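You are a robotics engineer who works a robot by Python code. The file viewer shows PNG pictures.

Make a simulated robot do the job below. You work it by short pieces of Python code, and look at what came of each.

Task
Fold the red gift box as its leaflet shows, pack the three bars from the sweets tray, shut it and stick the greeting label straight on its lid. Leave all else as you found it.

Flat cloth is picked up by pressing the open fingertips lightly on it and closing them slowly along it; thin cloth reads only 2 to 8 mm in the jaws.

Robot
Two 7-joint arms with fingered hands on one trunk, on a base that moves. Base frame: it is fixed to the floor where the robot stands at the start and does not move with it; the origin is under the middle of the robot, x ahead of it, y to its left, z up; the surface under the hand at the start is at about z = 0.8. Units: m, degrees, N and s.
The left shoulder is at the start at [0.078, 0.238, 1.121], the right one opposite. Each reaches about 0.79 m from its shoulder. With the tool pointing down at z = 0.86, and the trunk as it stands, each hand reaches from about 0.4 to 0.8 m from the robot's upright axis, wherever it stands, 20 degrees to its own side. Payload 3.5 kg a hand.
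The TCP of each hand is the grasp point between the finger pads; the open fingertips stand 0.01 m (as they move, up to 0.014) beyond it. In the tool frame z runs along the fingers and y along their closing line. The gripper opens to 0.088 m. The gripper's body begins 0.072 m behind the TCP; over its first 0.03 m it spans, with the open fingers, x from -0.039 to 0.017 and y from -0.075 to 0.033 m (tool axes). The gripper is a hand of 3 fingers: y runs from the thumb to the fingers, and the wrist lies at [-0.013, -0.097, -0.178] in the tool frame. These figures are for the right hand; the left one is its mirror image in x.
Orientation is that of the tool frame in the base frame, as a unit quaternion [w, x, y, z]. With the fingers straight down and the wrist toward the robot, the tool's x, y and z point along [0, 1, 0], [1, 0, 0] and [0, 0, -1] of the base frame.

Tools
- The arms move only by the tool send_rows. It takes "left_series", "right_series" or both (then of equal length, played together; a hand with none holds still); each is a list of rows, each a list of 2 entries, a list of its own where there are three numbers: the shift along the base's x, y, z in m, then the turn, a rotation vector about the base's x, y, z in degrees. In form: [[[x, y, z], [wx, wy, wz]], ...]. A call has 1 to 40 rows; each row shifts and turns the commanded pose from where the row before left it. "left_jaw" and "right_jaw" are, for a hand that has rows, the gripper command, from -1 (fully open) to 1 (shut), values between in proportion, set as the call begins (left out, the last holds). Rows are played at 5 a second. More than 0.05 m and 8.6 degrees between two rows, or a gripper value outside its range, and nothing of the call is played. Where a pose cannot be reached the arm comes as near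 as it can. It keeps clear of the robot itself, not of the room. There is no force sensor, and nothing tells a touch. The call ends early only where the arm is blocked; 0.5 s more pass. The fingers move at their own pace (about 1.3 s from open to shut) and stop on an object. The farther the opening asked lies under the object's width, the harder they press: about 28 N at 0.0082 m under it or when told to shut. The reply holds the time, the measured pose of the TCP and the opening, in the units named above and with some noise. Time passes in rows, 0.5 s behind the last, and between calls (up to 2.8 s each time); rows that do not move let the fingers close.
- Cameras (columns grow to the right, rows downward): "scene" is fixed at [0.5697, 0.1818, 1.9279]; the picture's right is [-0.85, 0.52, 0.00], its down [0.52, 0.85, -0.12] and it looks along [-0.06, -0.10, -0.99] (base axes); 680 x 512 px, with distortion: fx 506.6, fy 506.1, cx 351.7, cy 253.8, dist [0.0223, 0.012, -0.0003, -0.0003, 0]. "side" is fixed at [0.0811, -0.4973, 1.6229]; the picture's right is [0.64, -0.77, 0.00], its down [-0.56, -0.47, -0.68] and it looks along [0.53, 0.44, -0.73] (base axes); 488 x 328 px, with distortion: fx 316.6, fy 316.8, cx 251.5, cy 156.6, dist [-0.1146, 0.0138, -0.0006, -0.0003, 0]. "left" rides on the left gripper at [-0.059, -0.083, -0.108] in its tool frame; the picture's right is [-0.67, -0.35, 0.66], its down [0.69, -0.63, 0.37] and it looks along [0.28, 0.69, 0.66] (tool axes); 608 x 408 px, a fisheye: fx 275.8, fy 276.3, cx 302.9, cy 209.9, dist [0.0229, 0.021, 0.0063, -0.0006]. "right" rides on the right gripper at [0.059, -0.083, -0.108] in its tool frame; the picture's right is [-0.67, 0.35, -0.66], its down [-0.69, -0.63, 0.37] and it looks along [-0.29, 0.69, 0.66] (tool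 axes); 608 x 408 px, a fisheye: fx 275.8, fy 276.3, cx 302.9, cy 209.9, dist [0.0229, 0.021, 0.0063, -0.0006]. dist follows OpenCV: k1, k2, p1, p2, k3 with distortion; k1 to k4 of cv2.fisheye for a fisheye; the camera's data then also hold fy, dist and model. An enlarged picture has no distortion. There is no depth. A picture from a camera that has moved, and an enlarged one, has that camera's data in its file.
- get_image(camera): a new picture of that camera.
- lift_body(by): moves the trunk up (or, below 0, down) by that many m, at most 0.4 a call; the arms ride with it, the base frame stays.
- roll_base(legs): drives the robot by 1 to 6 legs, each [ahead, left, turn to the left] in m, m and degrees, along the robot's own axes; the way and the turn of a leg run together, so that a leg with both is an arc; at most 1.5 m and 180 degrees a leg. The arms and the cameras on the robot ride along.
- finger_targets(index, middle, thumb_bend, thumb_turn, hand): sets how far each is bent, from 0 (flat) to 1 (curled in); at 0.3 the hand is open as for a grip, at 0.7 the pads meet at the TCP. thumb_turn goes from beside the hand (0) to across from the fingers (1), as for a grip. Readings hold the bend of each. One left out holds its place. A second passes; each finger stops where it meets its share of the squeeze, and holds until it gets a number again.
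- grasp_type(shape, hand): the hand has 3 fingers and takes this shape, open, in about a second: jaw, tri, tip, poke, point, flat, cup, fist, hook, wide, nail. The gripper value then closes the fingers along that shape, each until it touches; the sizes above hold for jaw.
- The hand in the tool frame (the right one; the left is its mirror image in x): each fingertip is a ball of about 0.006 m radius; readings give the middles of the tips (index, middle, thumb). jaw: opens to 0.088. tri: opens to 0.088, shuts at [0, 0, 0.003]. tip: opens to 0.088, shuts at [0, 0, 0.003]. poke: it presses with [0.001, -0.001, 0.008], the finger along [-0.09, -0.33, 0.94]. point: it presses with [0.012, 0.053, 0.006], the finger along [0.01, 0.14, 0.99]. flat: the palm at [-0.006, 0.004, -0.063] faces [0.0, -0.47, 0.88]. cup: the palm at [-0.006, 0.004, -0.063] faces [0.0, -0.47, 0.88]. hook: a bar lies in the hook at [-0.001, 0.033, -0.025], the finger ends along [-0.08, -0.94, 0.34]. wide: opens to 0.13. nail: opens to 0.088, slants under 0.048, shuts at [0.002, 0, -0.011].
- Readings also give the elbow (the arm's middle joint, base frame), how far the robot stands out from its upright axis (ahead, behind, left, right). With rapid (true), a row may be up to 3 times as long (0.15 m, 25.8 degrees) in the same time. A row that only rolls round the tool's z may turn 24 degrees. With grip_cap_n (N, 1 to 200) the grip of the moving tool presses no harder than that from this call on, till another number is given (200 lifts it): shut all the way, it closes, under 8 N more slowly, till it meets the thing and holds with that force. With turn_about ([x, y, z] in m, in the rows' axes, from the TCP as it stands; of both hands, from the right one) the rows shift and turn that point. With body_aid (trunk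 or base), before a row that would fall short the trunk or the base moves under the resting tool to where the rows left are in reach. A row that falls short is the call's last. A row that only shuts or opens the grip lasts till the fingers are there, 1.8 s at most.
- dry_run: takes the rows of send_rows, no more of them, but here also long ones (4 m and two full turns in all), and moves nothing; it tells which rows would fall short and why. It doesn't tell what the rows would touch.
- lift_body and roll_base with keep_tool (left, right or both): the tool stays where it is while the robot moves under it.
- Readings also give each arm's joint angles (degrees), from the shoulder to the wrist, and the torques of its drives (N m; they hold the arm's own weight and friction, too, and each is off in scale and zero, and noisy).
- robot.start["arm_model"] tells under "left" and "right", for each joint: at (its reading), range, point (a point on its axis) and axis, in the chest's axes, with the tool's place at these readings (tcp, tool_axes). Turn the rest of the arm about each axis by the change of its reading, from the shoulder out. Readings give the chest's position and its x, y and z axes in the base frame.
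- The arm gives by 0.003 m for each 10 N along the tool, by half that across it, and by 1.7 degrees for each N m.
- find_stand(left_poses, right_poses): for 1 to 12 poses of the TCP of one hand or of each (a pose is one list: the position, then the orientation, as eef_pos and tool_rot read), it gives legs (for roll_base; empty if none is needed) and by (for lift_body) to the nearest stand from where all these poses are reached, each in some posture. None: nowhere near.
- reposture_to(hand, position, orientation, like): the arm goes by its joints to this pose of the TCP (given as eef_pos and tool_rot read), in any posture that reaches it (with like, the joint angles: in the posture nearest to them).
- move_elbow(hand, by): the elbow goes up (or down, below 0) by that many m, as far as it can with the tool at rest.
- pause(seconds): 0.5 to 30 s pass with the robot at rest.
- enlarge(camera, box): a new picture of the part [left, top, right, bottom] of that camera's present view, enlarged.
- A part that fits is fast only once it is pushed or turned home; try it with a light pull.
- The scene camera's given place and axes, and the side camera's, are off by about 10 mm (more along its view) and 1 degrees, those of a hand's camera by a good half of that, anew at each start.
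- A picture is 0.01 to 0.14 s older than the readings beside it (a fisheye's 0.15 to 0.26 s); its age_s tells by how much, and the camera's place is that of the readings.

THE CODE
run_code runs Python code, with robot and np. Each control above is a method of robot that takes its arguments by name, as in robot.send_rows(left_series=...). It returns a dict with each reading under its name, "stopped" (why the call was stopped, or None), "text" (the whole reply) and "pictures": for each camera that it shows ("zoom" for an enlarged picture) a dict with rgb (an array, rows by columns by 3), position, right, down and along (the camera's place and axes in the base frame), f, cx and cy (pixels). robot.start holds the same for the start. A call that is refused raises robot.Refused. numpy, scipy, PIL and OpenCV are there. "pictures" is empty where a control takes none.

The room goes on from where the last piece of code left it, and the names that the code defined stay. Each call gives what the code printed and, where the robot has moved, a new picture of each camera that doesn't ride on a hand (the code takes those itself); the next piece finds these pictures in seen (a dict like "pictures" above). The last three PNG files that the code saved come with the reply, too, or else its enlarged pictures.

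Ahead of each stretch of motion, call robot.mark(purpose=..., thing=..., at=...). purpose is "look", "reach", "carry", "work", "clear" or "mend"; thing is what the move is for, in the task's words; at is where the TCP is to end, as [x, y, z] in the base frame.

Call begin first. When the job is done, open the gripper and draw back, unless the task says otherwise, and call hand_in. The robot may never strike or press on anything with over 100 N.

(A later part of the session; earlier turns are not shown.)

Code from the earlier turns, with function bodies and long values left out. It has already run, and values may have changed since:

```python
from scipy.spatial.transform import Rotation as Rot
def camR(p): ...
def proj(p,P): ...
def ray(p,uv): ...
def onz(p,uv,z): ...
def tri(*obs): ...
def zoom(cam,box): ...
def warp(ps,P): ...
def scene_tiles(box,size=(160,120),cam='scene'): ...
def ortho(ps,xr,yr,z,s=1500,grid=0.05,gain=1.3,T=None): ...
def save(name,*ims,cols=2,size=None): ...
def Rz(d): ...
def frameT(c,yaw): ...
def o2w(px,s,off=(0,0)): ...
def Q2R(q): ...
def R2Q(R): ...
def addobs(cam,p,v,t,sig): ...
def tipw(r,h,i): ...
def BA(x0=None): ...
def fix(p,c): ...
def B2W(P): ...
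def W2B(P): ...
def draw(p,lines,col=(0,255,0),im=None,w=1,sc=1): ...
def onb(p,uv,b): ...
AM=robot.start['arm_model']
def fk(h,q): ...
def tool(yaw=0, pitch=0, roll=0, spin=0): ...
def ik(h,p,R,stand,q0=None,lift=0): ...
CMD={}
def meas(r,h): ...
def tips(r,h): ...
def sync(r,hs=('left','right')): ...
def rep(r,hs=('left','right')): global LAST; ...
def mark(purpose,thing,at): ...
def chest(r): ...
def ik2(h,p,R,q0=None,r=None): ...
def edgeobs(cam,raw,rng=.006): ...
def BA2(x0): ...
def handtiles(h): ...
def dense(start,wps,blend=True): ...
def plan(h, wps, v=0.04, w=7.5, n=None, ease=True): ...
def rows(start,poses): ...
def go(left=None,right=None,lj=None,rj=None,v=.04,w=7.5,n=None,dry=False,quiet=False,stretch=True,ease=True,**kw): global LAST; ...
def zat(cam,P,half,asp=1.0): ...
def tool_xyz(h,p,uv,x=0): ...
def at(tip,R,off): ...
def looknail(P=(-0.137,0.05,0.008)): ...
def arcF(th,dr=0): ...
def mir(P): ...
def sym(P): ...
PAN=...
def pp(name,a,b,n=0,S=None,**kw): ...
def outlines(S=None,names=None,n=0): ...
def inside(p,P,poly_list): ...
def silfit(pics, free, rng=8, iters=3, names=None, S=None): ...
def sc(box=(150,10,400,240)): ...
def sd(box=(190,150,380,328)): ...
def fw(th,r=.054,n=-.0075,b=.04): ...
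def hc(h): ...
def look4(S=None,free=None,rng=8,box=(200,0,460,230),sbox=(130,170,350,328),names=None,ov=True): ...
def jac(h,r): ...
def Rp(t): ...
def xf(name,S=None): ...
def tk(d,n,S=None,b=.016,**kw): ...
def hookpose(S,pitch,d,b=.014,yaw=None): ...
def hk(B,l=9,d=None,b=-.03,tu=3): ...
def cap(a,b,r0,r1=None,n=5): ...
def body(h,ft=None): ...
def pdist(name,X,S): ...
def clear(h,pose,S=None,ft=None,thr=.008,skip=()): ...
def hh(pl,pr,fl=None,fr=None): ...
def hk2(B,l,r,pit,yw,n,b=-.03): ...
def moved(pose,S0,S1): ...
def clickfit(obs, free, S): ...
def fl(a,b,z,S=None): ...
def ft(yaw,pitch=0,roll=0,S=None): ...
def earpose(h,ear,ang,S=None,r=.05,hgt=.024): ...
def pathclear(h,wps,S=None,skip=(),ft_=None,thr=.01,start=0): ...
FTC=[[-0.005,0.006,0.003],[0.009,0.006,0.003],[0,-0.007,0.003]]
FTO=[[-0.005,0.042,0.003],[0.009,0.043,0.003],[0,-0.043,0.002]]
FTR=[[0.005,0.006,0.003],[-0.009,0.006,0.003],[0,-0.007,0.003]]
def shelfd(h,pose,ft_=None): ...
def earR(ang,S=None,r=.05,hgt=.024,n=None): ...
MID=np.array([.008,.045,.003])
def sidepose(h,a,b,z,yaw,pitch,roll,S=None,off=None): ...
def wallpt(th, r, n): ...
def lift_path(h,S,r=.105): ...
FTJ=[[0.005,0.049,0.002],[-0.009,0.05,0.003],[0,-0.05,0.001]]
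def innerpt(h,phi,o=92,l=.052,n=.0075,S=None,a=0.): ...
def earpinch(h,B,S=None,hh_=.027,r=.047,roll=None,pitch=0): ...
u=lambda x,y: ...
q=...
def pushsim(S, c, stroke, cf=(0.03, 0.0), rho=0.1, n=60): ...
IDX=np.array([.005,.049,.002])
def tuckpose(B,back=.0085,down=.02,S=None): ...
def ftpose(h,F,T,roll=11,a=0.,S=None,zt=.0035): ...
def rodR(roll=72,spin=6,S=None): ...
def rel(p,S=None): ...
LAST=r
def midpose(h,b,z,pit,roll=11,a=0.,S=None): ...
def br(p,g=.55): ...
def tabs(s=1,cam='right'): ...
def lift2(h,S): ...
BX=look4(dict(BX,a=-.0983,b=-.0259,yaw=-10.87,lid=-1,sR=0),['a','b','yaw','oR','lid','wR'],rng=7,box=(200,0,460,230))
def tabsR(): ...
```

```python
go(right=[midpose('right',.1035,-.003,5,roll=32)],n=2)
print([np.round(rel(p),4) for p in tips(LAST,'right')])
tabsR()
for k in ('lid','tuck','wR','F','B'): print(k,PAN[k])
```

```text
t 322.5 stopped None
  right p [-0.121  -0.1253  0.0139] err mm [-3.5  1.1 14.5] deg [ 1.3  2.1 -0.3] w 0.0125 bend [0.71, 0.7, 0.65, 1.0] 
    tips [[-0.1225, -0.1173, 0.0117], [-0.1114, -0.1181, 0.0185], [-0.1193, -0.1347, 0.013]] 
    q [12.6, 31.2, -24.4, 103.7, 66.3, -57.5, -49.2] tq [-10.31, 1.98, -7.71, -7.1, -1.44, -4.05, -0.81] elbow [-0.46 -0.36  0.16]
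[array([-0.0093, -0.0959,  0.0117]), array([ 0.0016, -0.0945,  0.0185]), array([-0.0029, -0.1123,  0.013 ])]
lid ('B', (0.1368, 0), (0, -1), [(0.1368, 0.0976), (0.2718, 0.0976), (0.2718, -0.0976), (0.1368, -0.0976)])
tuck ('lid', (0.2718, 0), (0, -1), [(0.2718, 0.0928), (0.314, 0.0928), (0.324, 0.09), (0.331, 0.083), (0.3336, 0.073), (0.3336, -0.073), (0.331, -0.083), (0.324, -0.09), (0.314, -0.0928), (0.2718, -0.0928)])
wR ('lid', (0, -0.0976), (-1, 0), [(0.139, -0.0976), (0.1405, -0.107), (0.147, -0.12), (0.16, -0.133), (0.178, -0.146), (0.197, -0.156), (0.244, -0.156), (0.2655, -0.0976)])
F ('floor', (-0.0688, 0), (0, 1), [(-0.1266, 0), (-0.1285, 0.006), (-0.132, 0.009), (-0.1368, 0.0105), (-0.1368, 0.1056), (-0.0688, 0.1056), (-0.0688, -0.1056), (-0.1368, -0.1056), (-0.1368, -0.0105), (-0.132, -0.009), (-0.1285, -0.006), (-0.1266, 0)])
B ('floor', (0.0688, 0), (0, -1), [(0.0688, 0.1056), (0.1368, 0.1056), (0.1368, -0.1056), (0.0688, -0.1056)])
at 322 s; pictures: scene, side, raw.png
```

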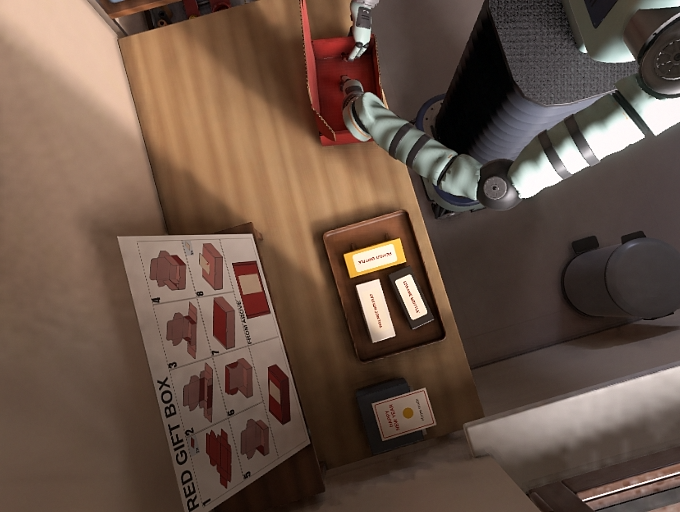

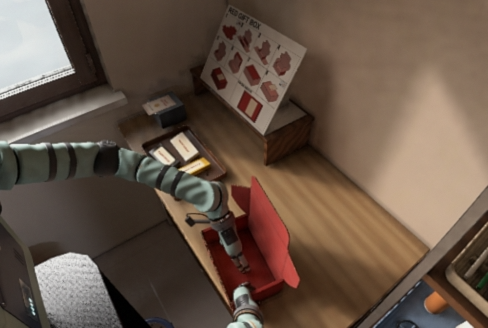

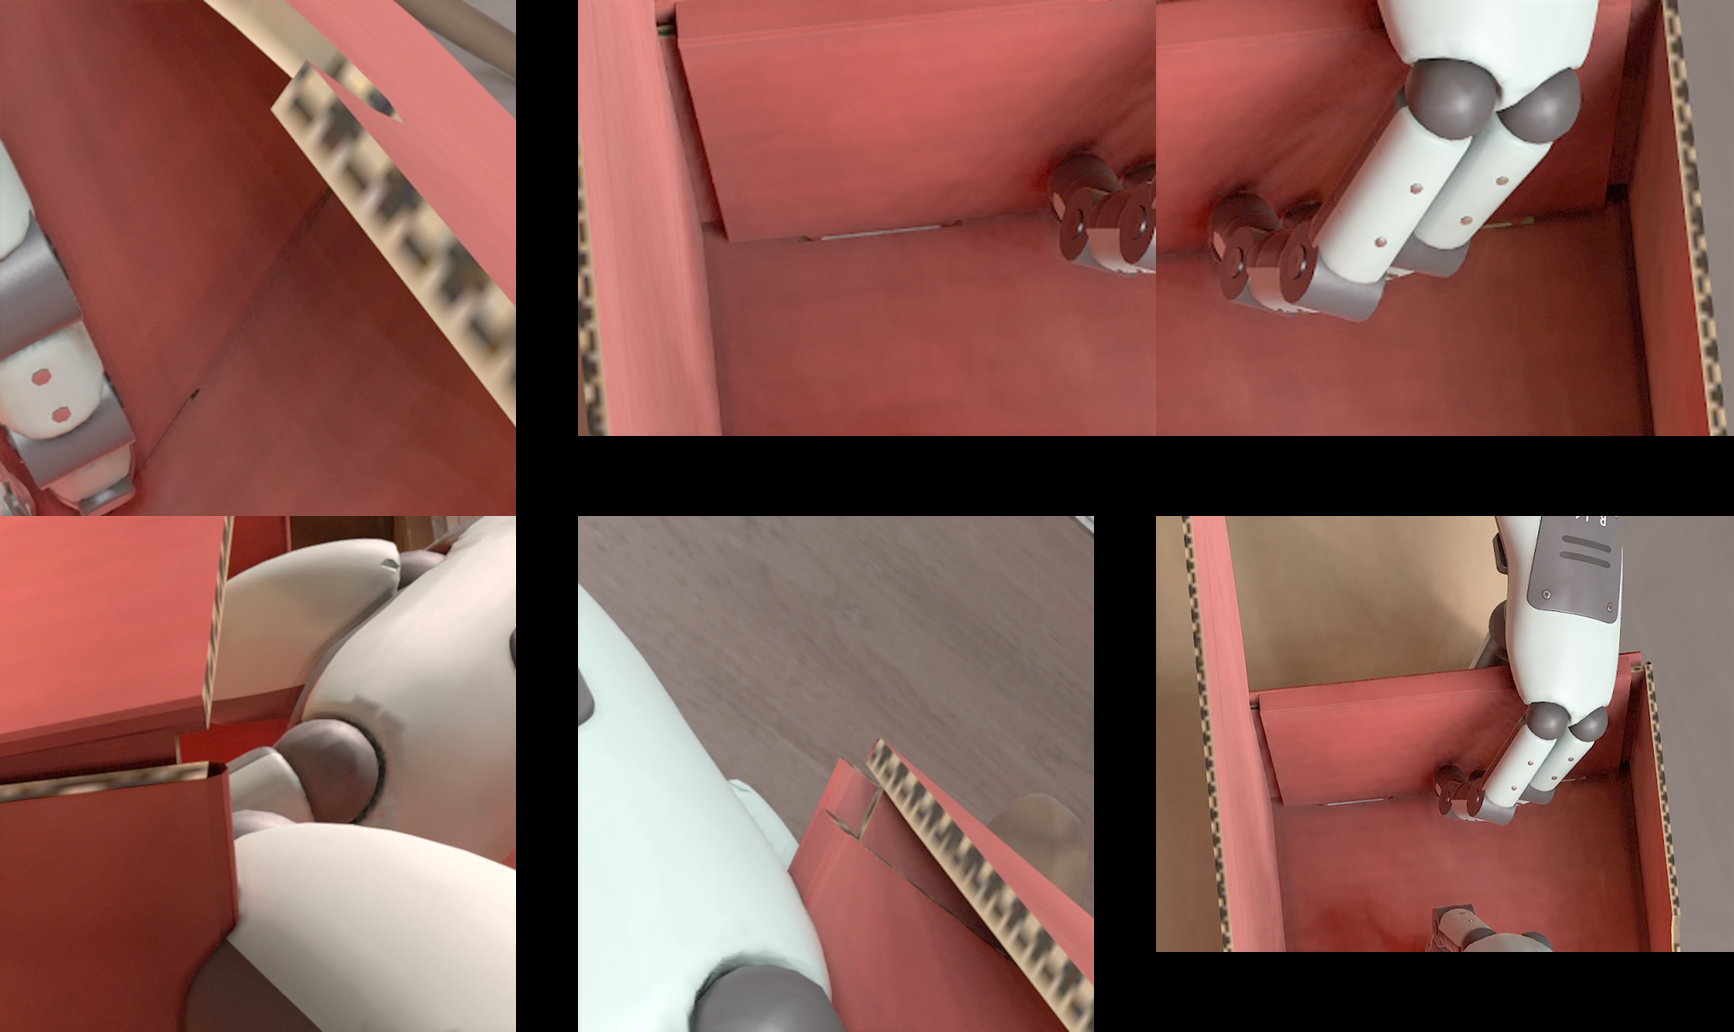

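```python
BX.update(oR=90,sR=90,iR=90,eFR=90,eBR=90)
print(FTJ,FTO,FTR,FTC,MID,IDX)
print(np.array(AM['right']['range']).tolist(), np.array(AM['left']['range']).tolist())
for k,(c,r_) in body('right',FTO).items(): print(k,np.round(c,3).tolist()[::max(1,len(c)//5)],np.round(r_,3).tolist()[::max(1,len(c)//5)])
```

```text
[[0.005, 0.049, 0.002], [-0.009, 0.05, 0.003], [0, -0.05, 0.001]] [[-0.005, 0.042, 0.003], [0.009, 0.043, 0.003], [0, -0.043, 0.002]] [[0.005, 0.006, 0.003], [-0.009, 0.006, 0.003], [0, -0.007, 0.003]] [[-0.005, 0.006, 0.003], [0.009, 0.006, 0.003], [0, -0.007, 0.003]] [0.008 0.045 0.003] [0.005 0.049 0.002]
[[-66.0, 170.0], [-23.0, 147.0], [-147.0, 147.0], [2.0, 144.0], [-164.0, 164.0], [-164.0, 164.0], [-172.0, 172.0]] [[-66.0, 170.0], [-23.0, 147.0], [-147.0, 147.0], [2.0, 144.0], [-164.0, 164.0], [-164.0, 164.0], [-172.0, 172.0]]
cam [[0.062, -0.091, -0.116], [0.055, -0.09, -0.12], [0.044, -0.086, -0.124], [0.032, -0.082, -0.128], [0.021, -0.079, -0.131], [0.01, -0.075, -0.135]] [0.02, 0.01, 0.01, 0.01, 0.01, 0.01]
wrist [[-0.013, -0.062, -0.13], [-0.013, -0.081, -0.155], [-0.013, -0.1, -0.18]] [0.038, 0.045, 0.052]
palm [[-0.015, -0.04, -0.11], [-0.012, -0.028, -0.101], [-0.008, -0.015, -0.092], [-0.005, -0.003, -0.083], [-0.002, 0.01, -0.074]] [0.024, 0.023, 0.022, 0.022, 0.021]
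thumb [[0.003, -0.028, -0.088], [0.001, -0.037, -0.063], [0.0, -0.041, -0.05], [0.0, -0.044, -0.031], [0.0, -0.045, -0.022], [0.0, -0.044, -0.006]] [0.017, 0.013, 0.009, 0.008, 0.007, 0.006]
f0 [[0.012, 0.022, -0.058], [0.012, 0.031, -0.048], [0.012, 0.04, -0.038], [0.012, 0.049, -0.028], [0.012, 0.049, -0.028], [0.008, 0.047, -0.02], [0.004, 0.045, -0.012], [-0.001, 0.044, -0.005], [-0.005, 0.042, 0.003]] [0.008, 0.008, 0.008, 0.008, 0.007, 0.007, 0.007, 0.006, 0.006]
f1 [[-0.012, 0.022, -0.058], [-0.012, 0.031, -0.048], [-0.012, 0.04, -0.038], [-0.012, 0.049, -0.028], [-0.012, 0.049, -0.028], [-0.007, 0.048, -0.02], [-0.002, 0.046, -0.012], [0.004, 0.045, -0.005], [0.009, 0.043, 0.003]] [0.008, 0.008, 0.008, 0.008, 0.007, 0.007, 0.007, 0.006, 0.006]
at 322 s; pictures: none, as the robot has not moved
```

```python
ST=dict(BX,a=-.068,b=.035,yaw=0)
R0_=np.array([[0,1,0],[1,0,0],[0,0,-1.]]).T
def Rx_(d): return Rot.from_euler('x',d,degrees=True).as_matrix()
def Ry_(d): return Rot.from_euler('y',d,degrees=True).as_matrix()
def tpinch(th,p,roll=30,b=-.04,r_=.04,S=None,lid=None):
    S=dict(S or BX,tuck=th)
    if lid is not None: S['lid']=lid
    R=Rz(S['yaw'])@Ry_(-p)@Rx_(roll)@R0_
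    return at(pp('tuck',.2718+r_,b,S=S),R,[0,0,.003]),S
def ftj(wd,h='right'):
    f=np.array([[.005,wd/2+.006,.003],[-.009,wd/2+.006,.003],[0,-wd/2-.006,.002]]); return f*([-1,1,1] if h=='left' else 1)
def wingthumb(h,th,r_,wd,psi,rho=72,hh_=.05,S=None,n=.0078):
    s=1 if h=='left' else -1; X='wL' if s>0 else 'wR'; S=dict(S or BX,**{X:th})
    R=ft(s*psi,0,-s*rho,S=S); return at(pp(X,.1368+hh_,s*(.0976+r_),-n,S=S),R,ftj(wd,h)[2]),S
pinL=(fl(-.025,.035,.003,ST),ft(-90,0,16,S=ST))
print('pin',ik2('left',*pinL),clear('left',pinL,ST,ft=FTO*[-1,1,1],skip=('floor',)))
q=None
for th in (0,30,60,90,115):
    P,S_=tpinch(th,15+.58*th,S=ST); k=ik2('right',*P,q0=q); q=k[0]; print(th,np.round(P[0],3),k,hh(pinL,P,fr=ftj(.003)),clear('right',P,S_,ft=ftj(.003)), '|',clear('left',pinL,S_,skip=('floor',)))
for h in ('right','left'):
  q=None
  for th,r_,wd,psi in ((0,.047,.07,10),(30,.046,.07,10),(60,.044,.07,10),(90,.042,.07,10),(120,.042,.05,8),(150,.043,.025,4),(170,.043,.012,0)):
    P,S_=wingthumb(h,th,r_,wd,psi,S=dict(ST,tuck=57)); k=ik2(h,*P,q0=q); q=k[0]; print(h,th,np.round(P[0],3),k,hh(pinL,P,fr=ftj(wd)) if h=='right' else '',clear(h,P,S_,ft=ftj(wd,h)))
```

```text
Traceback (most recent call last):
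  File "code156", line 16, in <module>
    print('pin',ik2('left',*pinL),clear('left',pinL,ST,ft=FTO*[-1,1,1],skip=('floor',)))
                                                          ~~~^~~~~~~~~
TypeError: can't multiply sequence by non-int of type 'list'
at 322 s; pictures: none, as the robot has not moved
```

```python
print('pin',ik2('left',*pinL),clear('left',pinL,ST,skip=('floor',)))
q=None
for th in (0,30,60,90,115):
    P,S_=tpinch(th,15+.58*th,S=ST); k=ik2('right',*P,q0=q); q=k[0]; print(th,np.round(P[0],3),k,hh(pinL,P,fr=ftj(.003)),clear('right',P,S_,ft=ftj(.003)), '|',clear('left',pinL,S_,skip=('floor',)))
for h in ('right','left'):
  q=None
  for th,r_,wd,psi in ((0,.047,.07,10),(30,.046,.07,10),(60,.044,.07,10),(90,.042,.07,10),(120,.042,.05,8),(150,.043,.025,4),(170,.043,.012,0)):
    P,S_=wingthumb(h,th,r_,wd,psi,S=dict(ST,tuck=57)); k=ik2(h,*P,q0=q); q=k[0]; print(h,th,np.round(P[0],3),k,hh(pinL,P,fr=ftj(wd)) if h=='right' else '',clear(h,P,S_,ft=ftj(wd,h)))
```

```text
pin (array([ 49.,  34., -62.,  82.,  85., -48., -38.]), 0.0, array([-0.31,  0.38,  0.25]), array([-0.13,  0.17,  0.18])) palm-F:5 thumb-F:7
0 [ 0.005 -0.006  0.247] (array([ 41., -11.,   4.,  98.,  34., -91.,  45.]), 0.0, array([-0.35, -0.14,  0.19]), array([-0.13, -0.11,  0.36])) (np.float64(0.166), 'wrist-thumb') thumb-tuck:-0 f0-tuck:-1 f1-tuck:1 | palm-F:5 thumb-F:7
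30 [-0.015 -0.006  0.242] (array([ 27.,  -8.,  -6., 108.,  26., -66.,  34.]), 0.0, array([-0.41, -0.16,  0.15]), array([-0.18, -0.11,  0.31])) (np.float64(0.15), 'wrist-thumb') thumb-tuck:0 f0-tuck:-0 f1-tuck:0 | palm-F:5 thumb-F:7
60 [-0.031 -0.006  0.227] (array([ 17.,  -2., -14., 108.,  17., -35.,  22.]), 0.0, array([-0.45, -0.2 ,  0.13]), array([-0.21, -0.11,  0.25])) (np.float64(0.128), 'wrist-cam') thumb-tuck:-0 f0-tuck:0 f1-tuck:-1 | palm-F:5 thumb-F:7
90 [-0.037 -0.006  0.206] (array([ 13.,   3., -19.,  99.,   6.,   0.,  11.]), 0.0, array([-0.47, -0.22,  0.12]), array([-0.21, -0.11,  0.17])) (np.float64(0.106), 'palm-cam') thumb-tuck:-1 f0-tuck:0 f1-tuck:-2 | palm-F:5 thumb-F:7
115 [-0.034 -0.006  0.189] (array([ 16.,   4., -21.,  84.,  -3.,  30.,   1.]), 0.0, array([-0.46, -0.23,  0.13]), array([-0.19, -0.11,  0.11])) (np.float64(0.065), 'palm-cam') thumb-tuck:-2 f0-tuck:0 f1-tuck:-4 | palm-F:5 thumb-F:7
right 0 [ 0.051 -0.119  0.12 ] (array([ 34.,  20.,  -7.,  63.,  99., -44.,  22.]), 0.0, array([-0.36, -0.3 ,  0.18]), array([-0.07, -0.27,  0.16])) (np.float64(0.171), 'f1-thumb') thumb-wR:-2
right 30 [ 0.027 -0.115  0.12 ] (array([ 29.,  21.,  -9.,  71.,  95., -42.,  27.]), 0.0, array([-0.38, -0.31,  0.17]), array([-0.1 , -0.27,  0.16])) (np.float64(0.157), 'f1-thumb') thumb-wR:0
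right 60 [ 0.009 -0.1    0.121] (array([ 26.,  21., -11.,  78.,  89., -40.,  32.]), 0.0, array([-0.4 , -0.31,  0.16]), array([-0.12, -0.25,  0.16])) (np.float64(0.139), 'f1-thumb') thumb-wR:0
right 90 [ 0.002 -0.079  0.121] (array([ 25.,  19., -12.,  80.,  84., -38.,  36.]), 0.0, array([-0.4 , -0.3 ,  0.16]), array([-0.12, -0.23,  0.16])) (np.float64(0.122), 'f1-thumb') thumb-wR:0
right 120 [-0.006 -0.055  0.121] (array([ 25.,  17., -14.,  81.,  82., -38.,  37.]), 0.0, array([-0.4 , -0.29,  0.16]), array([-0.13, -0.21,  0.16])) (np.float64(0.109), 'f1-thumb') thumb-wR:0
right 150 [-0.006 -0.032  0.121] (array([ 28.,  16., -15.,  78.,  86., -41.,  33.]), 0.0, array([-0.39, -0.28,  0.16]), array([-0.12, -0.2 ,  0.16])) (np.float64(0.104), 'f1-thumb') thumb-wR:0 f0-lid:1 f1-lid:1
right 170 [ 0.    -0.024  0.12 ] (array([ 31.,  15., -14.,  72.,  93., -45.,  27.]), 0.0, array([-0.37, -0.27,  0.17]), array([-0.1 , -0.2 ,  0.16])) (np.float64(0.108), 'f1-thumb') thumb-lid:8 thumb-wR:0 f0-lid:1 f1-lid:2
left 0 [0.051 0.189 0.12 ] (array([ 40.,  37., -35.,  61., 136., -28.,   3.]), 0.0, array([-0.35,  0.4 ,  0.23]), array([-0.07,  0.34,  0.16]))  thumb-wL:-2
left 30 [0.027 0.185 0.12 ] (array([ 36.,  41., -38.,  70., 134., -22.,   5.]), 0.0, array([-0.36,  0.42,  0.23]), array([-0.1 ,  0.34,  0.16]))  thumb-wL:0
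left 60 [0.009 0.17  0.121] (array([ 35.,  43., -42.,  77., 131., -16.,   6.]), 0.0, array([-0.37,  0.43,  0.23]), array([-0.12,  0.32,  0.16]))  thumb-wL:0
left 90 [0.002 0.149 0.121] (array([ 36.,  44., -47.,  80., 130., -10.,   8.]), 0.0, array([-0.37,  0.43,  0.24]), array([-0.12,  0.3 ,  0.16]))  thumb-wL:0
left 120 [-0.006  0.125  0.121] (array([ 38.,  43., -50.,  81., 129.,  -8.,   8.]), 0.0, array([-0.36,  0.43,  0.24]), array([-0.13,  0.28,  0.16]))  thumb-wL:0
left 150 [-0.006  0.102  0.121] (array([ 40.,  40., -49.,  78., 130., -13.,   7.]), 0.0, array([-0.35,  0.41,  0.24]), array([-0.12,  0.27,  0.16]))  thumb-wL:0 f0-lid:1 f1-lid:1
left 170 [0.    0.094 0.12 ] (array([ 41.,  37., -46.,  72., 134., -22.,   5.]), 0.0, array([-0.34,  0.4 ,  0.23]), array([-0.1 ,  0.27,  0.16]))  thumb-lid:8 thumb-wL:0 f0-lid:1 f1-lid:2
at 322 s; pictures: none, as the robot has not moved
```

```python
def carry(P,S0,S1,dz=0):
    Rr=Rz(S1['yaw']-S0['yaw']); c0=np.array([S0['a'],S0['b'],0]); c1=np.array([S1['a'],S1['b'],0])
    return (Rr@(P[0]-c0)+c1+[0,0,dz],Rr@P[1])
pinL=(fl(-.008,.028,.001,ST),ft(-90,0,10,S=ST))
print(clear('left',pinL,dict(ST,tuck=120),skip=('floor',),thr=.015))
SM=dict(ST,a=BX['a']+.1*(ST['a']-BX['a']),b=BX['b']+.1*(ST['b']-BX['b']),yaw=BX['yaw']*.9)
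SN=dict(ST,a=BX['a']+.95*(ST['a']-BX['a']),b=BX['b']+.95*(ST['b']-BX['b']),yaw=BX['yaw']*.05)
Lw=[carry(CMD['left'],BX,BX,.013),(carry(pinL,ST,SN)[0]+[0,0,.016],pinL[1])]
Rw=[carry(CMD['right'],BX,BX,.016),carry(CMD['right'],BX,ST,.016)]
mark('carry','gift box',Rw[-1][0])
go(left=Lw[:1],right=Rw[:1],n=2,quiet=True)
go(left=Lw[1:],right=Rw[1:],v=.014,w=3)
BX.update(ST)
S=look4(BX,['a','b','yaw','lid','wL','wR'],rng=12)
```

```text
wrist-tuck:8 wrist-wL:13
t 325.8 stopped None
  left p [-0.078   0.0638  0.0127] err mm [-0.9  3.7 -4.3] deg [-0.2  0.1 -0.1] w 0.0744 bend [0.35, 0.35, 0.37, 0.98] 
    tips [[-0.0827, 0.0187, 0.0094], [-0.0673, 0.0186, 0.0124], [-0.0779, 0.1085, 0.0114]] 
    q [53.0, 33.0, -62.4, 78.0, 95.4, -53.9, -37.9] tq [12.51, 4.0, 5.11, 2.67, 0.16, 0.33, 0.01] elbow [-0.29  0.36  0.26]
  right p [-0.0729 -0.0671  0.0169] err mm [-2.3  1.7  1.5] deg [0.9 0.5 0.3] w 0.0089 bend [0.7, 0.68, 0.67, 1.0] 
    tips [[-0.0774, -0.0591, 0.0128], [-0.0654, -0.0573, 0.0201], [-0.0693, -0.075, 0.0152]] 
    q [25.5, 26.8, -29.8, 90.4, 76.1, -58.1, -61.7] tq [6.55, 0.78, 2.89, 4.16, -0.22, 0.11, -0.12] elbow [-0.4  -0.33  0.17]
401 pts, med mm 1.53 {'a': -0.0753, 'b': 0.0391, 'yaw': 4.4, 'lid': -2.3103, 'wL': 17.0609, 'wR': -4.1713}
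at 326 s; pictures: scene, side, h.png
```

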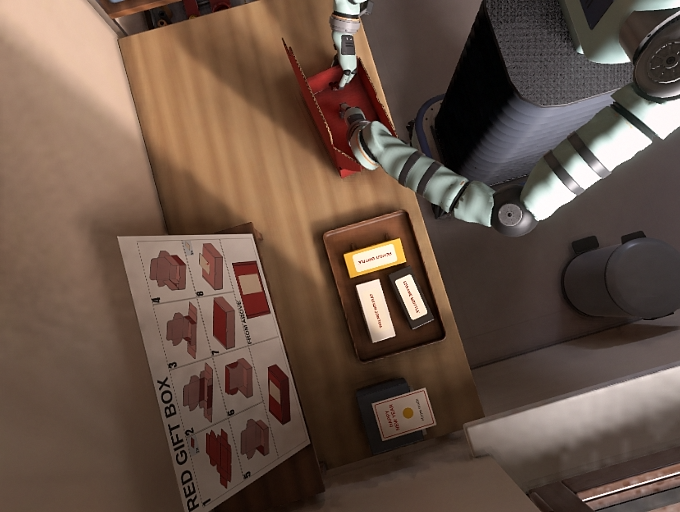

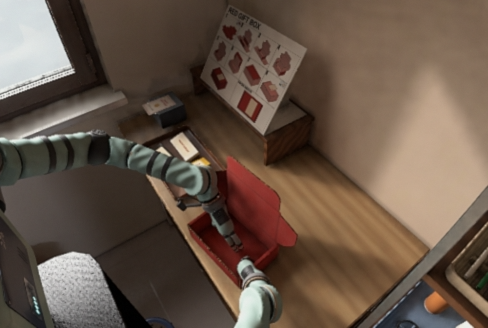

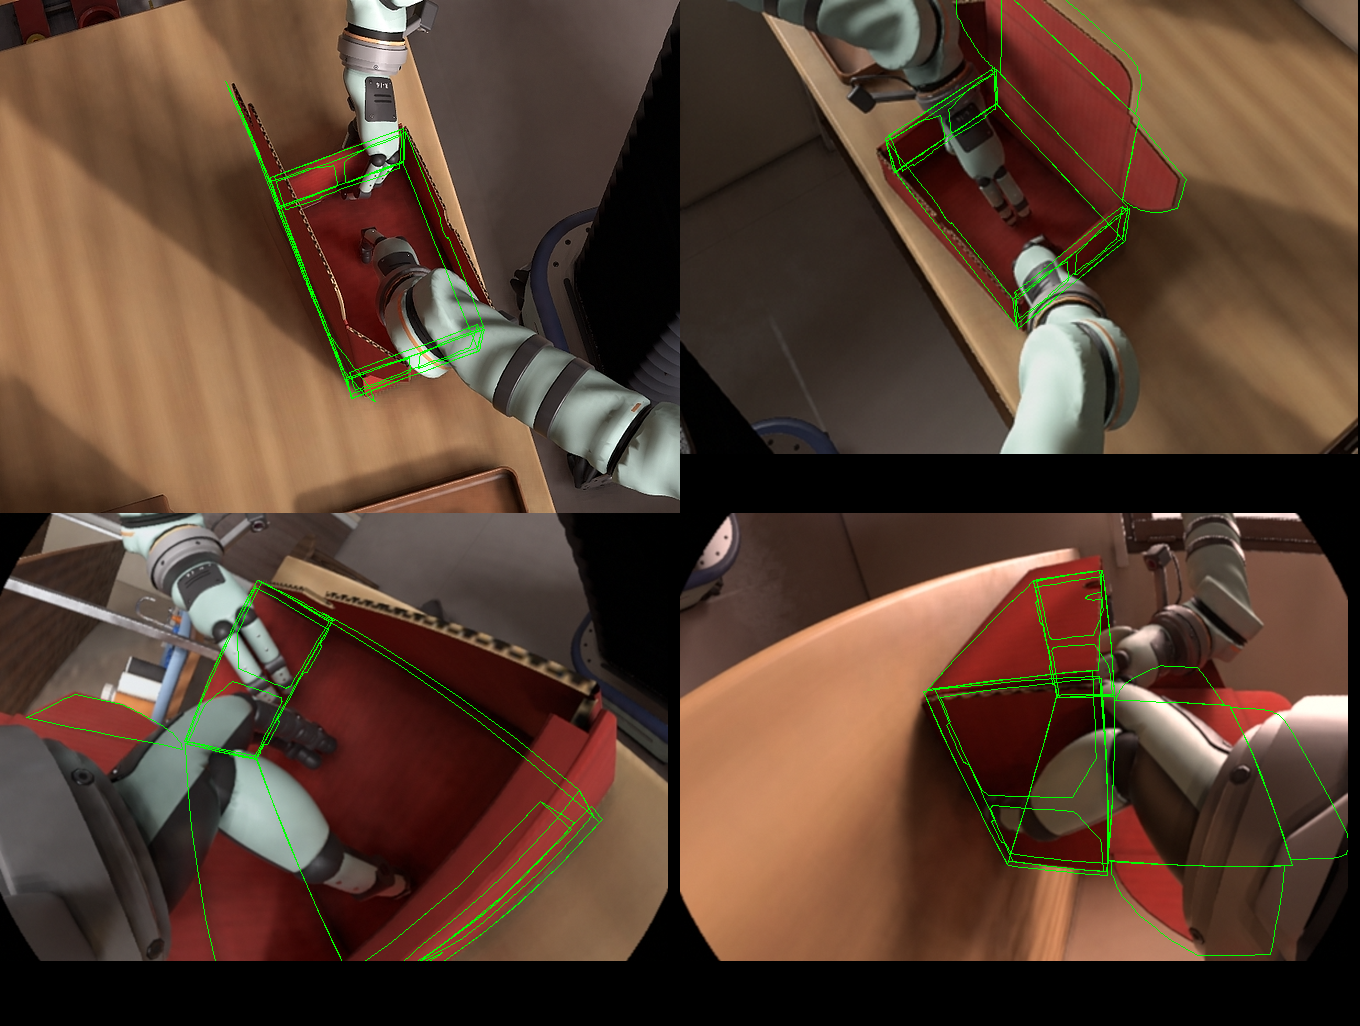

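```python
ps=[sc((200,0,460,230)),sd((130,140,350,298)),hc('left'),hc('right')]
best=None
for y0 in (8,12):
    c=np.array([-.072,-.067])+Rz(y0)[:2,:2]@np.array([.003,.104])
    S=silfit(ps,['a','b','yaw'],rng=12,S=dict(BX,a=c[0],b=c[1],yaw=y0,wL=37,wR=0,lid=0))
S=silfit(ps,['a','b','yaw','lid','wL','wR','tuck','B','F'],rng=6,S=S)
L=outlines(S)
save('h.png',draw(ps[0],L),draw(ps[1],L,sc=1.39),draw(ps[2],L,sc=1.1),draw(ps[3],L,sc=1.1))
```

```text
506 pts, med mm 1.15 {'a': -0.0812, 'b': 0.0376, 'yaw': 8.3318}
512 pts, med mm 1.19 {'a': -0.0812, 'b': 0.0376, 'yaw': 8.371}
415 pts, med mm 0.47 {'a': -0.0812, 'b': 0.0377, 'yaw': 8.1885, 'lid': 3.6188, 'wL': 35.2782, 'wR': -0.9582, 'tuck': -5.1797, 'B': 87.2085, 'F': 88.1447}
at 326 s; pictures: h.png
```

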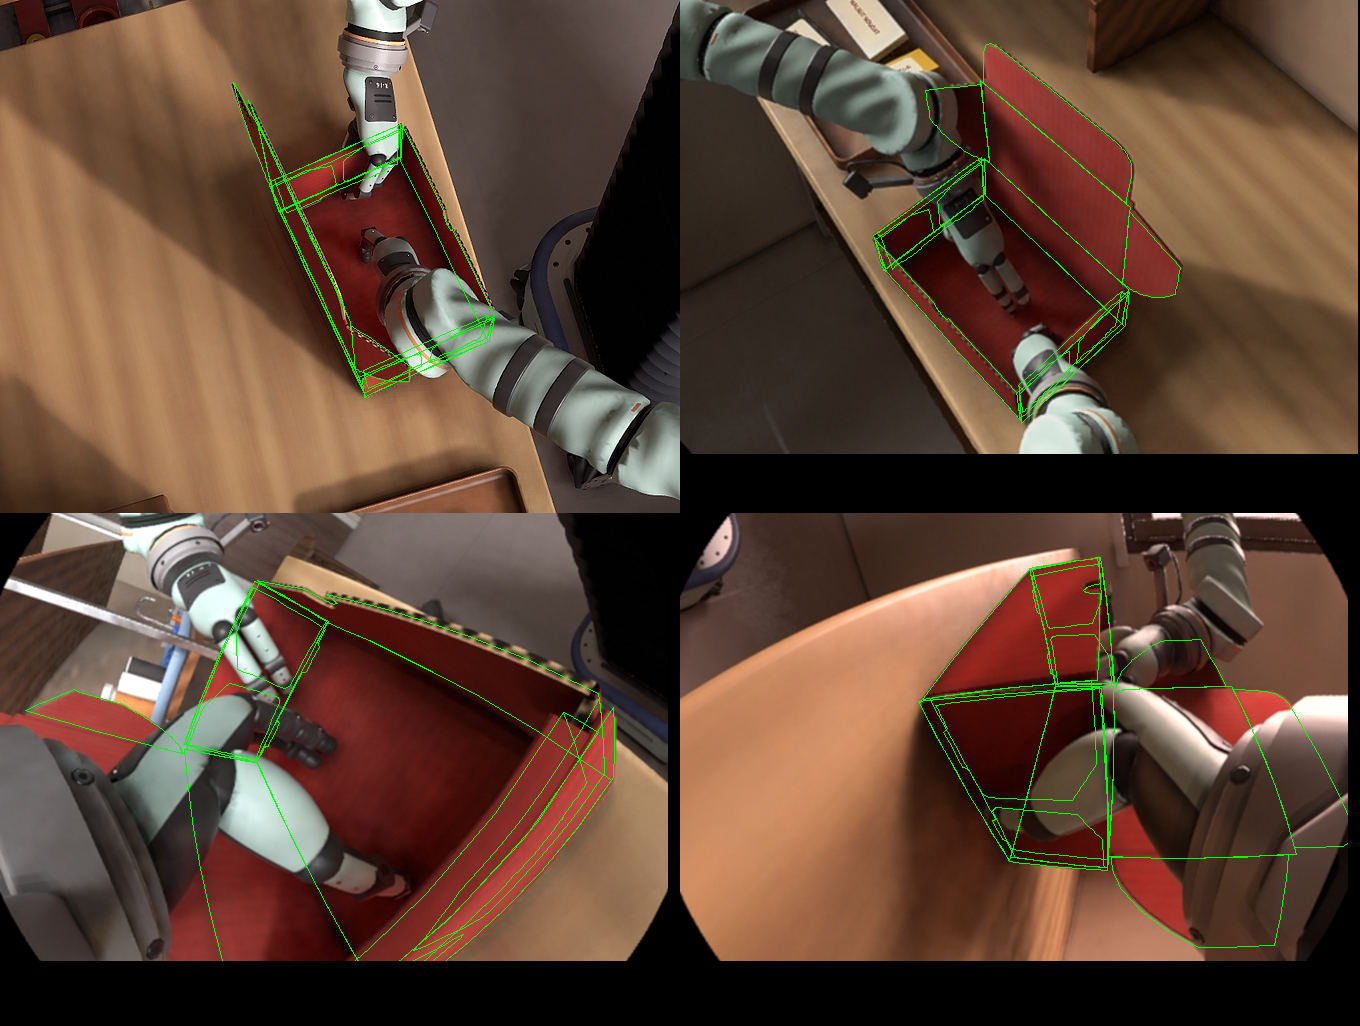

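```python
BX.update(a=S['a'],b=S['b'],yaw=S['yaw'],wL=35.5,wR=-1,lid=1,tuck=-1,B=88.3,F=88.2)
CMD['left']=(CMD['left'][0]+np.array([-.0009,.0037,-.0043]),CMD['left'][1])
pv=CMD['right'][0].copy(); Rr=Rz(-8.5)
c=pv+Rr@(np.array([BX['a'],BX['b'],pv[2]])-pv); print(c)
go(right=[(pv,Rr@CMD['right'][1])],left=[(CMD['left'][0]+[.002,-.002,.002],CMD['left'][1])],n=3,quiet=True)
BX.update(a=c[0],b=c[1],yaw=-.3)
pinL=(fl(-.008,.026,.002),ft(-90,0,10))
mark('work','floor of the gift box (hold it down)',pinL[0])
go(left=[pinL],n=2)
S=look4(BX,['a','b','yaw'],rng=12,sbox=(130,140,350,298))
```

```text
[-0.0653  0.0381  0.0154]
t 327.5 stopped None
  left p [-0.074   0.0618  0.0119] err mm [-0.8 -2.3  9.9] deg [-0.5  0.1 -0.3] w 0.0782 bend [0.34, 0.35, 0.34, 0.97] 
    tips [[-0.0792, 0.0173, 0.0081], [-0.0637, 0.0165, 0.0119], [-0.0741, 0.1078, 0.0081]] 
    q [53.0, 31.7, -61.7, 75.2, 97.3, -54.3, -41.1] tq [6.53, 3.19, 0.38, -1.31, -1.17, -0.76, -0.18] elbow [-0.29  0.36  0.26]
354 pts, med mm 2.01 {'a': -0.0714, 'b': 0.0409, 'yaw': 3.5177}
at 327 s; pictures: scene, side, h.png
```

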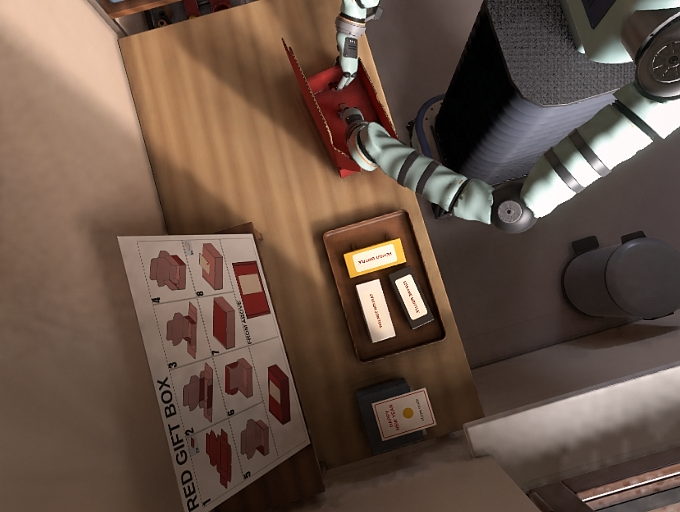

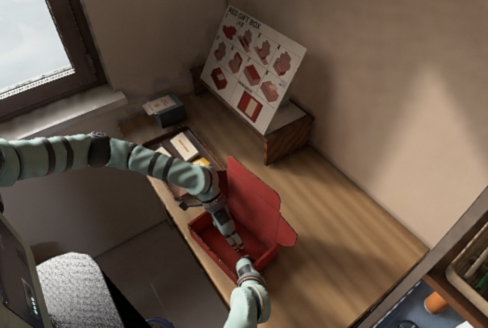

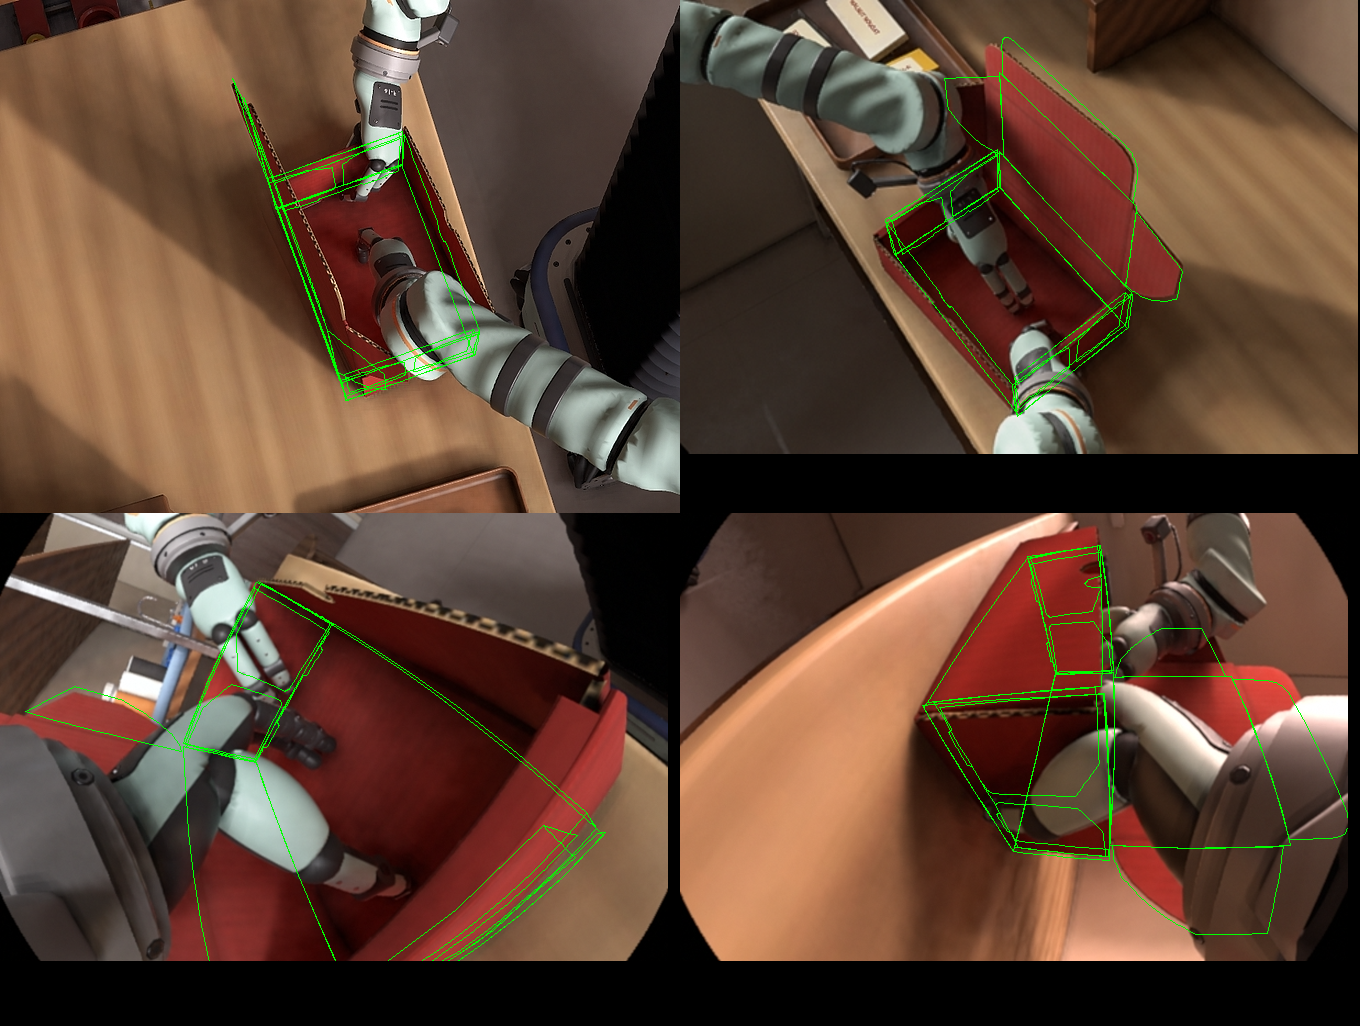

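```python
ps=[sc((200,0,460,230)),sd((130,140,350,298)),hc('left'),hc('right')]
S=silfit(ps,['a','b','yaw'],rng=8,S=dict(BX,a=-.0812,b=.0377,yaw=8.2))
S=silfit(ps,['a','b','yaw'],rng=5,S=S); BX.update(a=S['a'],b=S['b'],yaw=S['yaw'])
print(rel(meas(LAST,'left')[0]), [np.round(rel(p),4) for p in tips(LAST,'right')])
for th in (90,105,120): print(th,clear('left',meas(LAST,'left'),dict(BX,tuck=th),skip=('floor',),thr=.03))
pinL2=(CMD['left'][0],tool(-90.3,0,18))
for th in (90,105,120): print(th,clear('left',(meas(LAST,'left')[0],pinL2[1]),dict(BX,tuck=th),skip=('floor',),thr=.02))
q=None
for th in (0,30,60,90,115):
    P,S_=tpinch(th,15+.58*th,b=-.035); k=ik2('right',*P,q0=q); q=k[0]; print(th,np.round(P[0],3),k,hh(pinL2,P,fr=ftj(.003)),clear('right',P,S_,ft=ftj(.003)))
```

```text
454 pts, med mm 0.77 {'a': -0.0808, 'b': 0.0373, 'yaw': 8.254}
381 pts, med mm 0.42 {'a': -0.0809, 'b': 0.0372, 'yaw': 8.3081}
[0.0104 0.0234 0.0119] [array([-0.0084, -0.098 ,  0.0123]), array([ 0.0026, -0.0977,  0.0191]), array([-0.0058, -0.1134,  0.0154])]
90 cam-oL:27 cam-sL:27 cam-iL:29 wrist-lid:17 wrist-tuck:-12 wrist-wL:-16 thumb-eFL:30 thumb-eBL:25 thumb-oL:28 thumb-sL:24 thumb-iL:21
105 cam-oL:27 cam-sL:27 cam-iL:29 wrist-lid:17 wrist-tuck:-14 wrist-wL:-16 thumb-eFL:30 thumb-eBL:25 thumb-oL:28 thumb-sL:24 thumb-iL:21
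120 cam-oL:27 cam-sL:27 cam-iL:29 wrist-lid:17 wrist-tuck:-19 wrist-wL:-16 palm-tuck:27 thumb-eFL:30 thumb-eBL:25 thumb-oL:28 thumb-sL:24 thumb-iL:21
90 cam-F:19 cam-oL:17 cam-sL:17 wrist-tuck:3 wrist-wL:5
105 cam-F:19 cam-oL:17 cam-sL:17 wrist-tuck:-0 wrist-wL:5
120 cam-F:19 cam-oL:17 cam-sL:17 wrist-tuck:-3 wrist-wL:5
0 [-0.004  0.012  0.247] (array([ 42.,  -7.,   1.,  98.,  44., -93.,  44.]), 0.0, array([-0.34, -0.15,  0.19]), array([-0.12, -0.11,  0.36])) (np.float64(0.137), 'wrist-thumb') thumb-tuck:-0 f0-tuck:-1 f1-tuck:1
30 [-0.025  0.009  0.242] (array([ 28.,  -5.,  -6., 108.,  37., -69.,  29.]), 0.0, array([-0.4 , -0.17,  0.15]), array([-0.17, -0.11,  0.31])) (np.float64(0.127), 'wrist-thumb') thumb-tuck:0 f0-tuck:-0 f1-tuck:0
60 [-0.04   0.006  0.227] (array([ 18.,   1., -14., 108.,  34., -36.,  12.]), 0.0, array([-0.44, -0.21,  0.13]), array([-0.2 , -0.12,  0.25])) (np.float64(0.116), 'wrist-thumb') thumb-tuck:-0 f0-tuck:0 f1-tuck:-1
90 [-0.046  0.005  0.206] (array([ 17.,  12., -26.,  99.,  24.,   3.,   3.]), 0.0, array([-0.45, -0.27,  0.13]), array([-0.2 , -0.12,  0.17])) (np.float64(0.1), 'palm-thumb') thumb-tuck:-1 f0-tuck:0 f1-tuck:-2
115 [-0.043  0.006  0.188] (array([ 21.,  14., -32.,  85.,  11.,  33.,  -3.]), 0.0, array([-0.43, -0.27,  0.14]), array([-0.19, -0.12,  0.11])) (np.float64(0.083), 'palm-cam') thumb-tuck:-2 f0-tuck:0 f1-tuck:-4
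at 327 s; pictures: 1209_zoom.png, 1210_zoom.png
```

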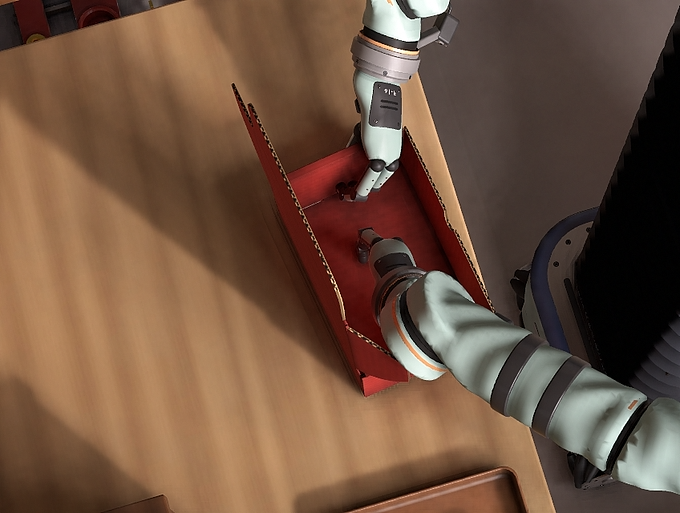

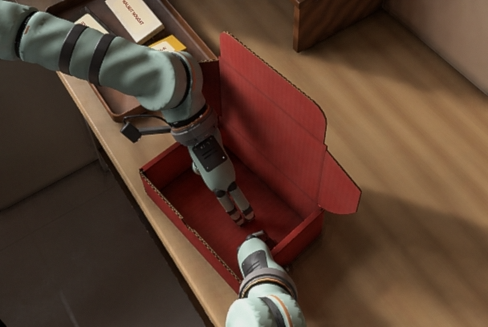

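```python
ftl=np.array(LAST['left_fingertips']); mid=(ftl[0]+ftl[2])/2
pinL2=at(CMD['left'][0]+CMD['left'][1]@mid,tool(-90.3,0,22),mid)
ml=(pinL2[0]+[0,0,.009],pinL2[1])
for th in (90,120): print(th,clear('left',ml,dict(BX,tuck=th),skip=('floor',),thr=.02))
P0,_=tpinch(0,15,b=-.03)
w1=(fl(-.012,-.106,.095),ft(65,5,-28))
w2=(fl(.0,-.125,.19),Rz(BX['yaw']+30)@Ry_(-8)@Rx_(30)@R0_)
w3=(fl(.06,-.122,.248),P0[1])
WT=[(CMD['right'][0]+[-.002,0,.02],CMD['right'][1]),w1,w2,w3,P0]
pathclear('right',WT,ft_=ftj(.04),start=3)
go(right=WT,left=[pinL2],dry=True,v=.03,stretch=False)
for w_ in WT: print(hh(ml,w_,fr=ftj(.04)),ik2('right',*w_[:2]))
```

```text
90 cam-F:15 cam-eFL:17 cam-oL:13 cam-sL:14 cam-iL:18 wrist-tuck:15 wrist-wL:15 thumb-iL:19
120 cam-F:15 cam-eFL:17 cam-oL:13 cam-sL:14 cam-iL:18 wrist-tuck:8 wrist-wL:15 thumb-iL:19
right 49 steps: f0-tuck:7@39
20 rows: every row is in reach
(np.float64(0.03), 'f0-f0') (array([ 24.,  24., -28.,  96.,  63., -60., -46.]), 0.0, array([-0.41, -0.32,  0.16]), array([-0.17, -0.17,  0.19]))
(np.float64(0.058), 'palm-f0') (array([ 26.,  24., -25., 106.,  60., -75., -24.]), 0.0, array([-0.4 , -0.32,  0.16]), array([-0.17, -0.16,  0.25]))
(np.float64(0.146), 'palm-f0') (array([ 43.,  42., -28.,  93., 104., -72.,  23.]), 0.0, array([-0.33, -0.38,  0.26]), array([-0.09, -0.24,  0.32]))
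(np.float64(0.191), 'palm-thumb') (array([ 39.,  14.,  -3., 102.,  61., -90.,  49.]), 0.0, array([-0.34, -0.26,  0.19]), array([-0.12, -0.19,  0.37]))
(np.float64(0.127), 'wrist-thumb') (array([ 42.,  -9.,   1.,  98.,  43., -93.,  44.]), 0.0, array([-0.34, -0.15,  0.19]), array([-0.12, -0.1 ,  0.36]))
at 327 s; pictures: scene, side
```

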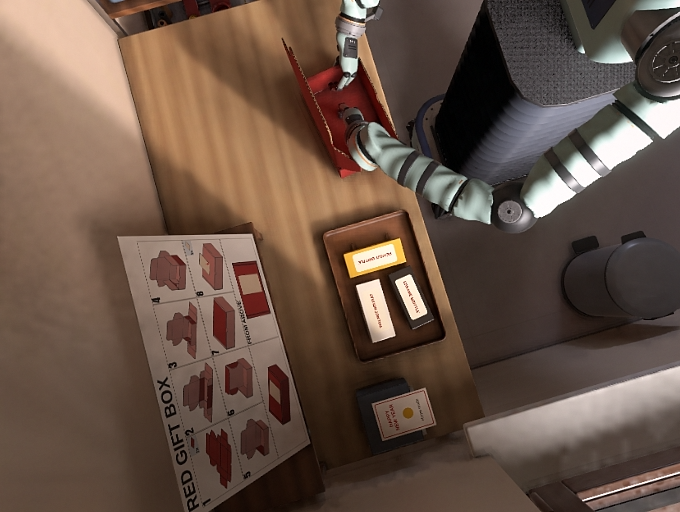

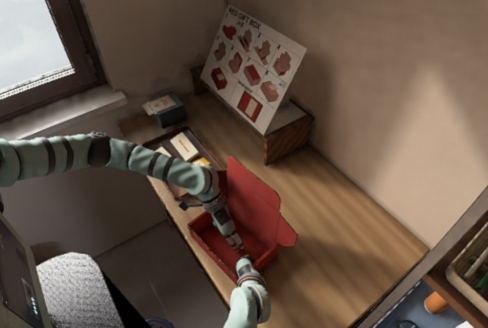

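```python
WT[3]=(fl(.066,-.124,.248),P0[1])
WT[0]=WT[0]+(.012,); WT[4]=WT[4]+(.025,)
mark('reach','tuck flap of the gift box',P0[0])
go(right=WT,left=[pinL2],rj=.05,v=.035,stretch=False,grip_cap_n=200)
S=look4(BX,['a','b','yaw','lid','tuck'],rng=8,sbox=(130,120,350,278))
```

```text
t 332.3 stopped None
  left p [-0.0757  0.0606  0.0122] err mm [-1.7 -3.5  9.7] deg [-1.1  0.1 -0.3] w 0.0769 bend [0.35, 0.35, 0.34, 0.98] 
    tips [[-0.0801, 0.0157, 0.008], [-0.0656, 0.0154, 0.0149], [-0.0745, 0.1056, 0.0088]] 
    q [48.6, 34.8, -62.1, 85.0, 78.0, -44.1, -36.8] tq [4.19, 6.1, -0.2, -2.45, -0.8, -1.64, -0.12] elbow [-0.3   0.38  0.24]
  right p [-0.0091  0.0188  0.2471] err mm [-4.3  2.3  0.1] deg [ 0.1 -0.9 -0.4] w 0.0417 bend [0.51, 0.51, 0.5, 1.0] 
    tips [[0.0155, 0.0281, 0.2541], [0.0206, 0.0166, 0.2476], [-0.0354, 0.0163, 0.2376]] 
    q [43.6, 13.0, -18.5, 100.6, 50.1, -81.9, 62.6] tq [10.23, 0.37, 3.42, 5.3, -0.12, 0.42, -0.13] elbow [-0.32 -0.24  0.2 ]
375 pts, med mm 1.0 {'a': -0.0795, 'b': 0.0377, 'yaw': 8.0822, 'lid': 2.0553, 'tuck': -4.1092}
at 332 s; pictures: scene, side, h.png
```

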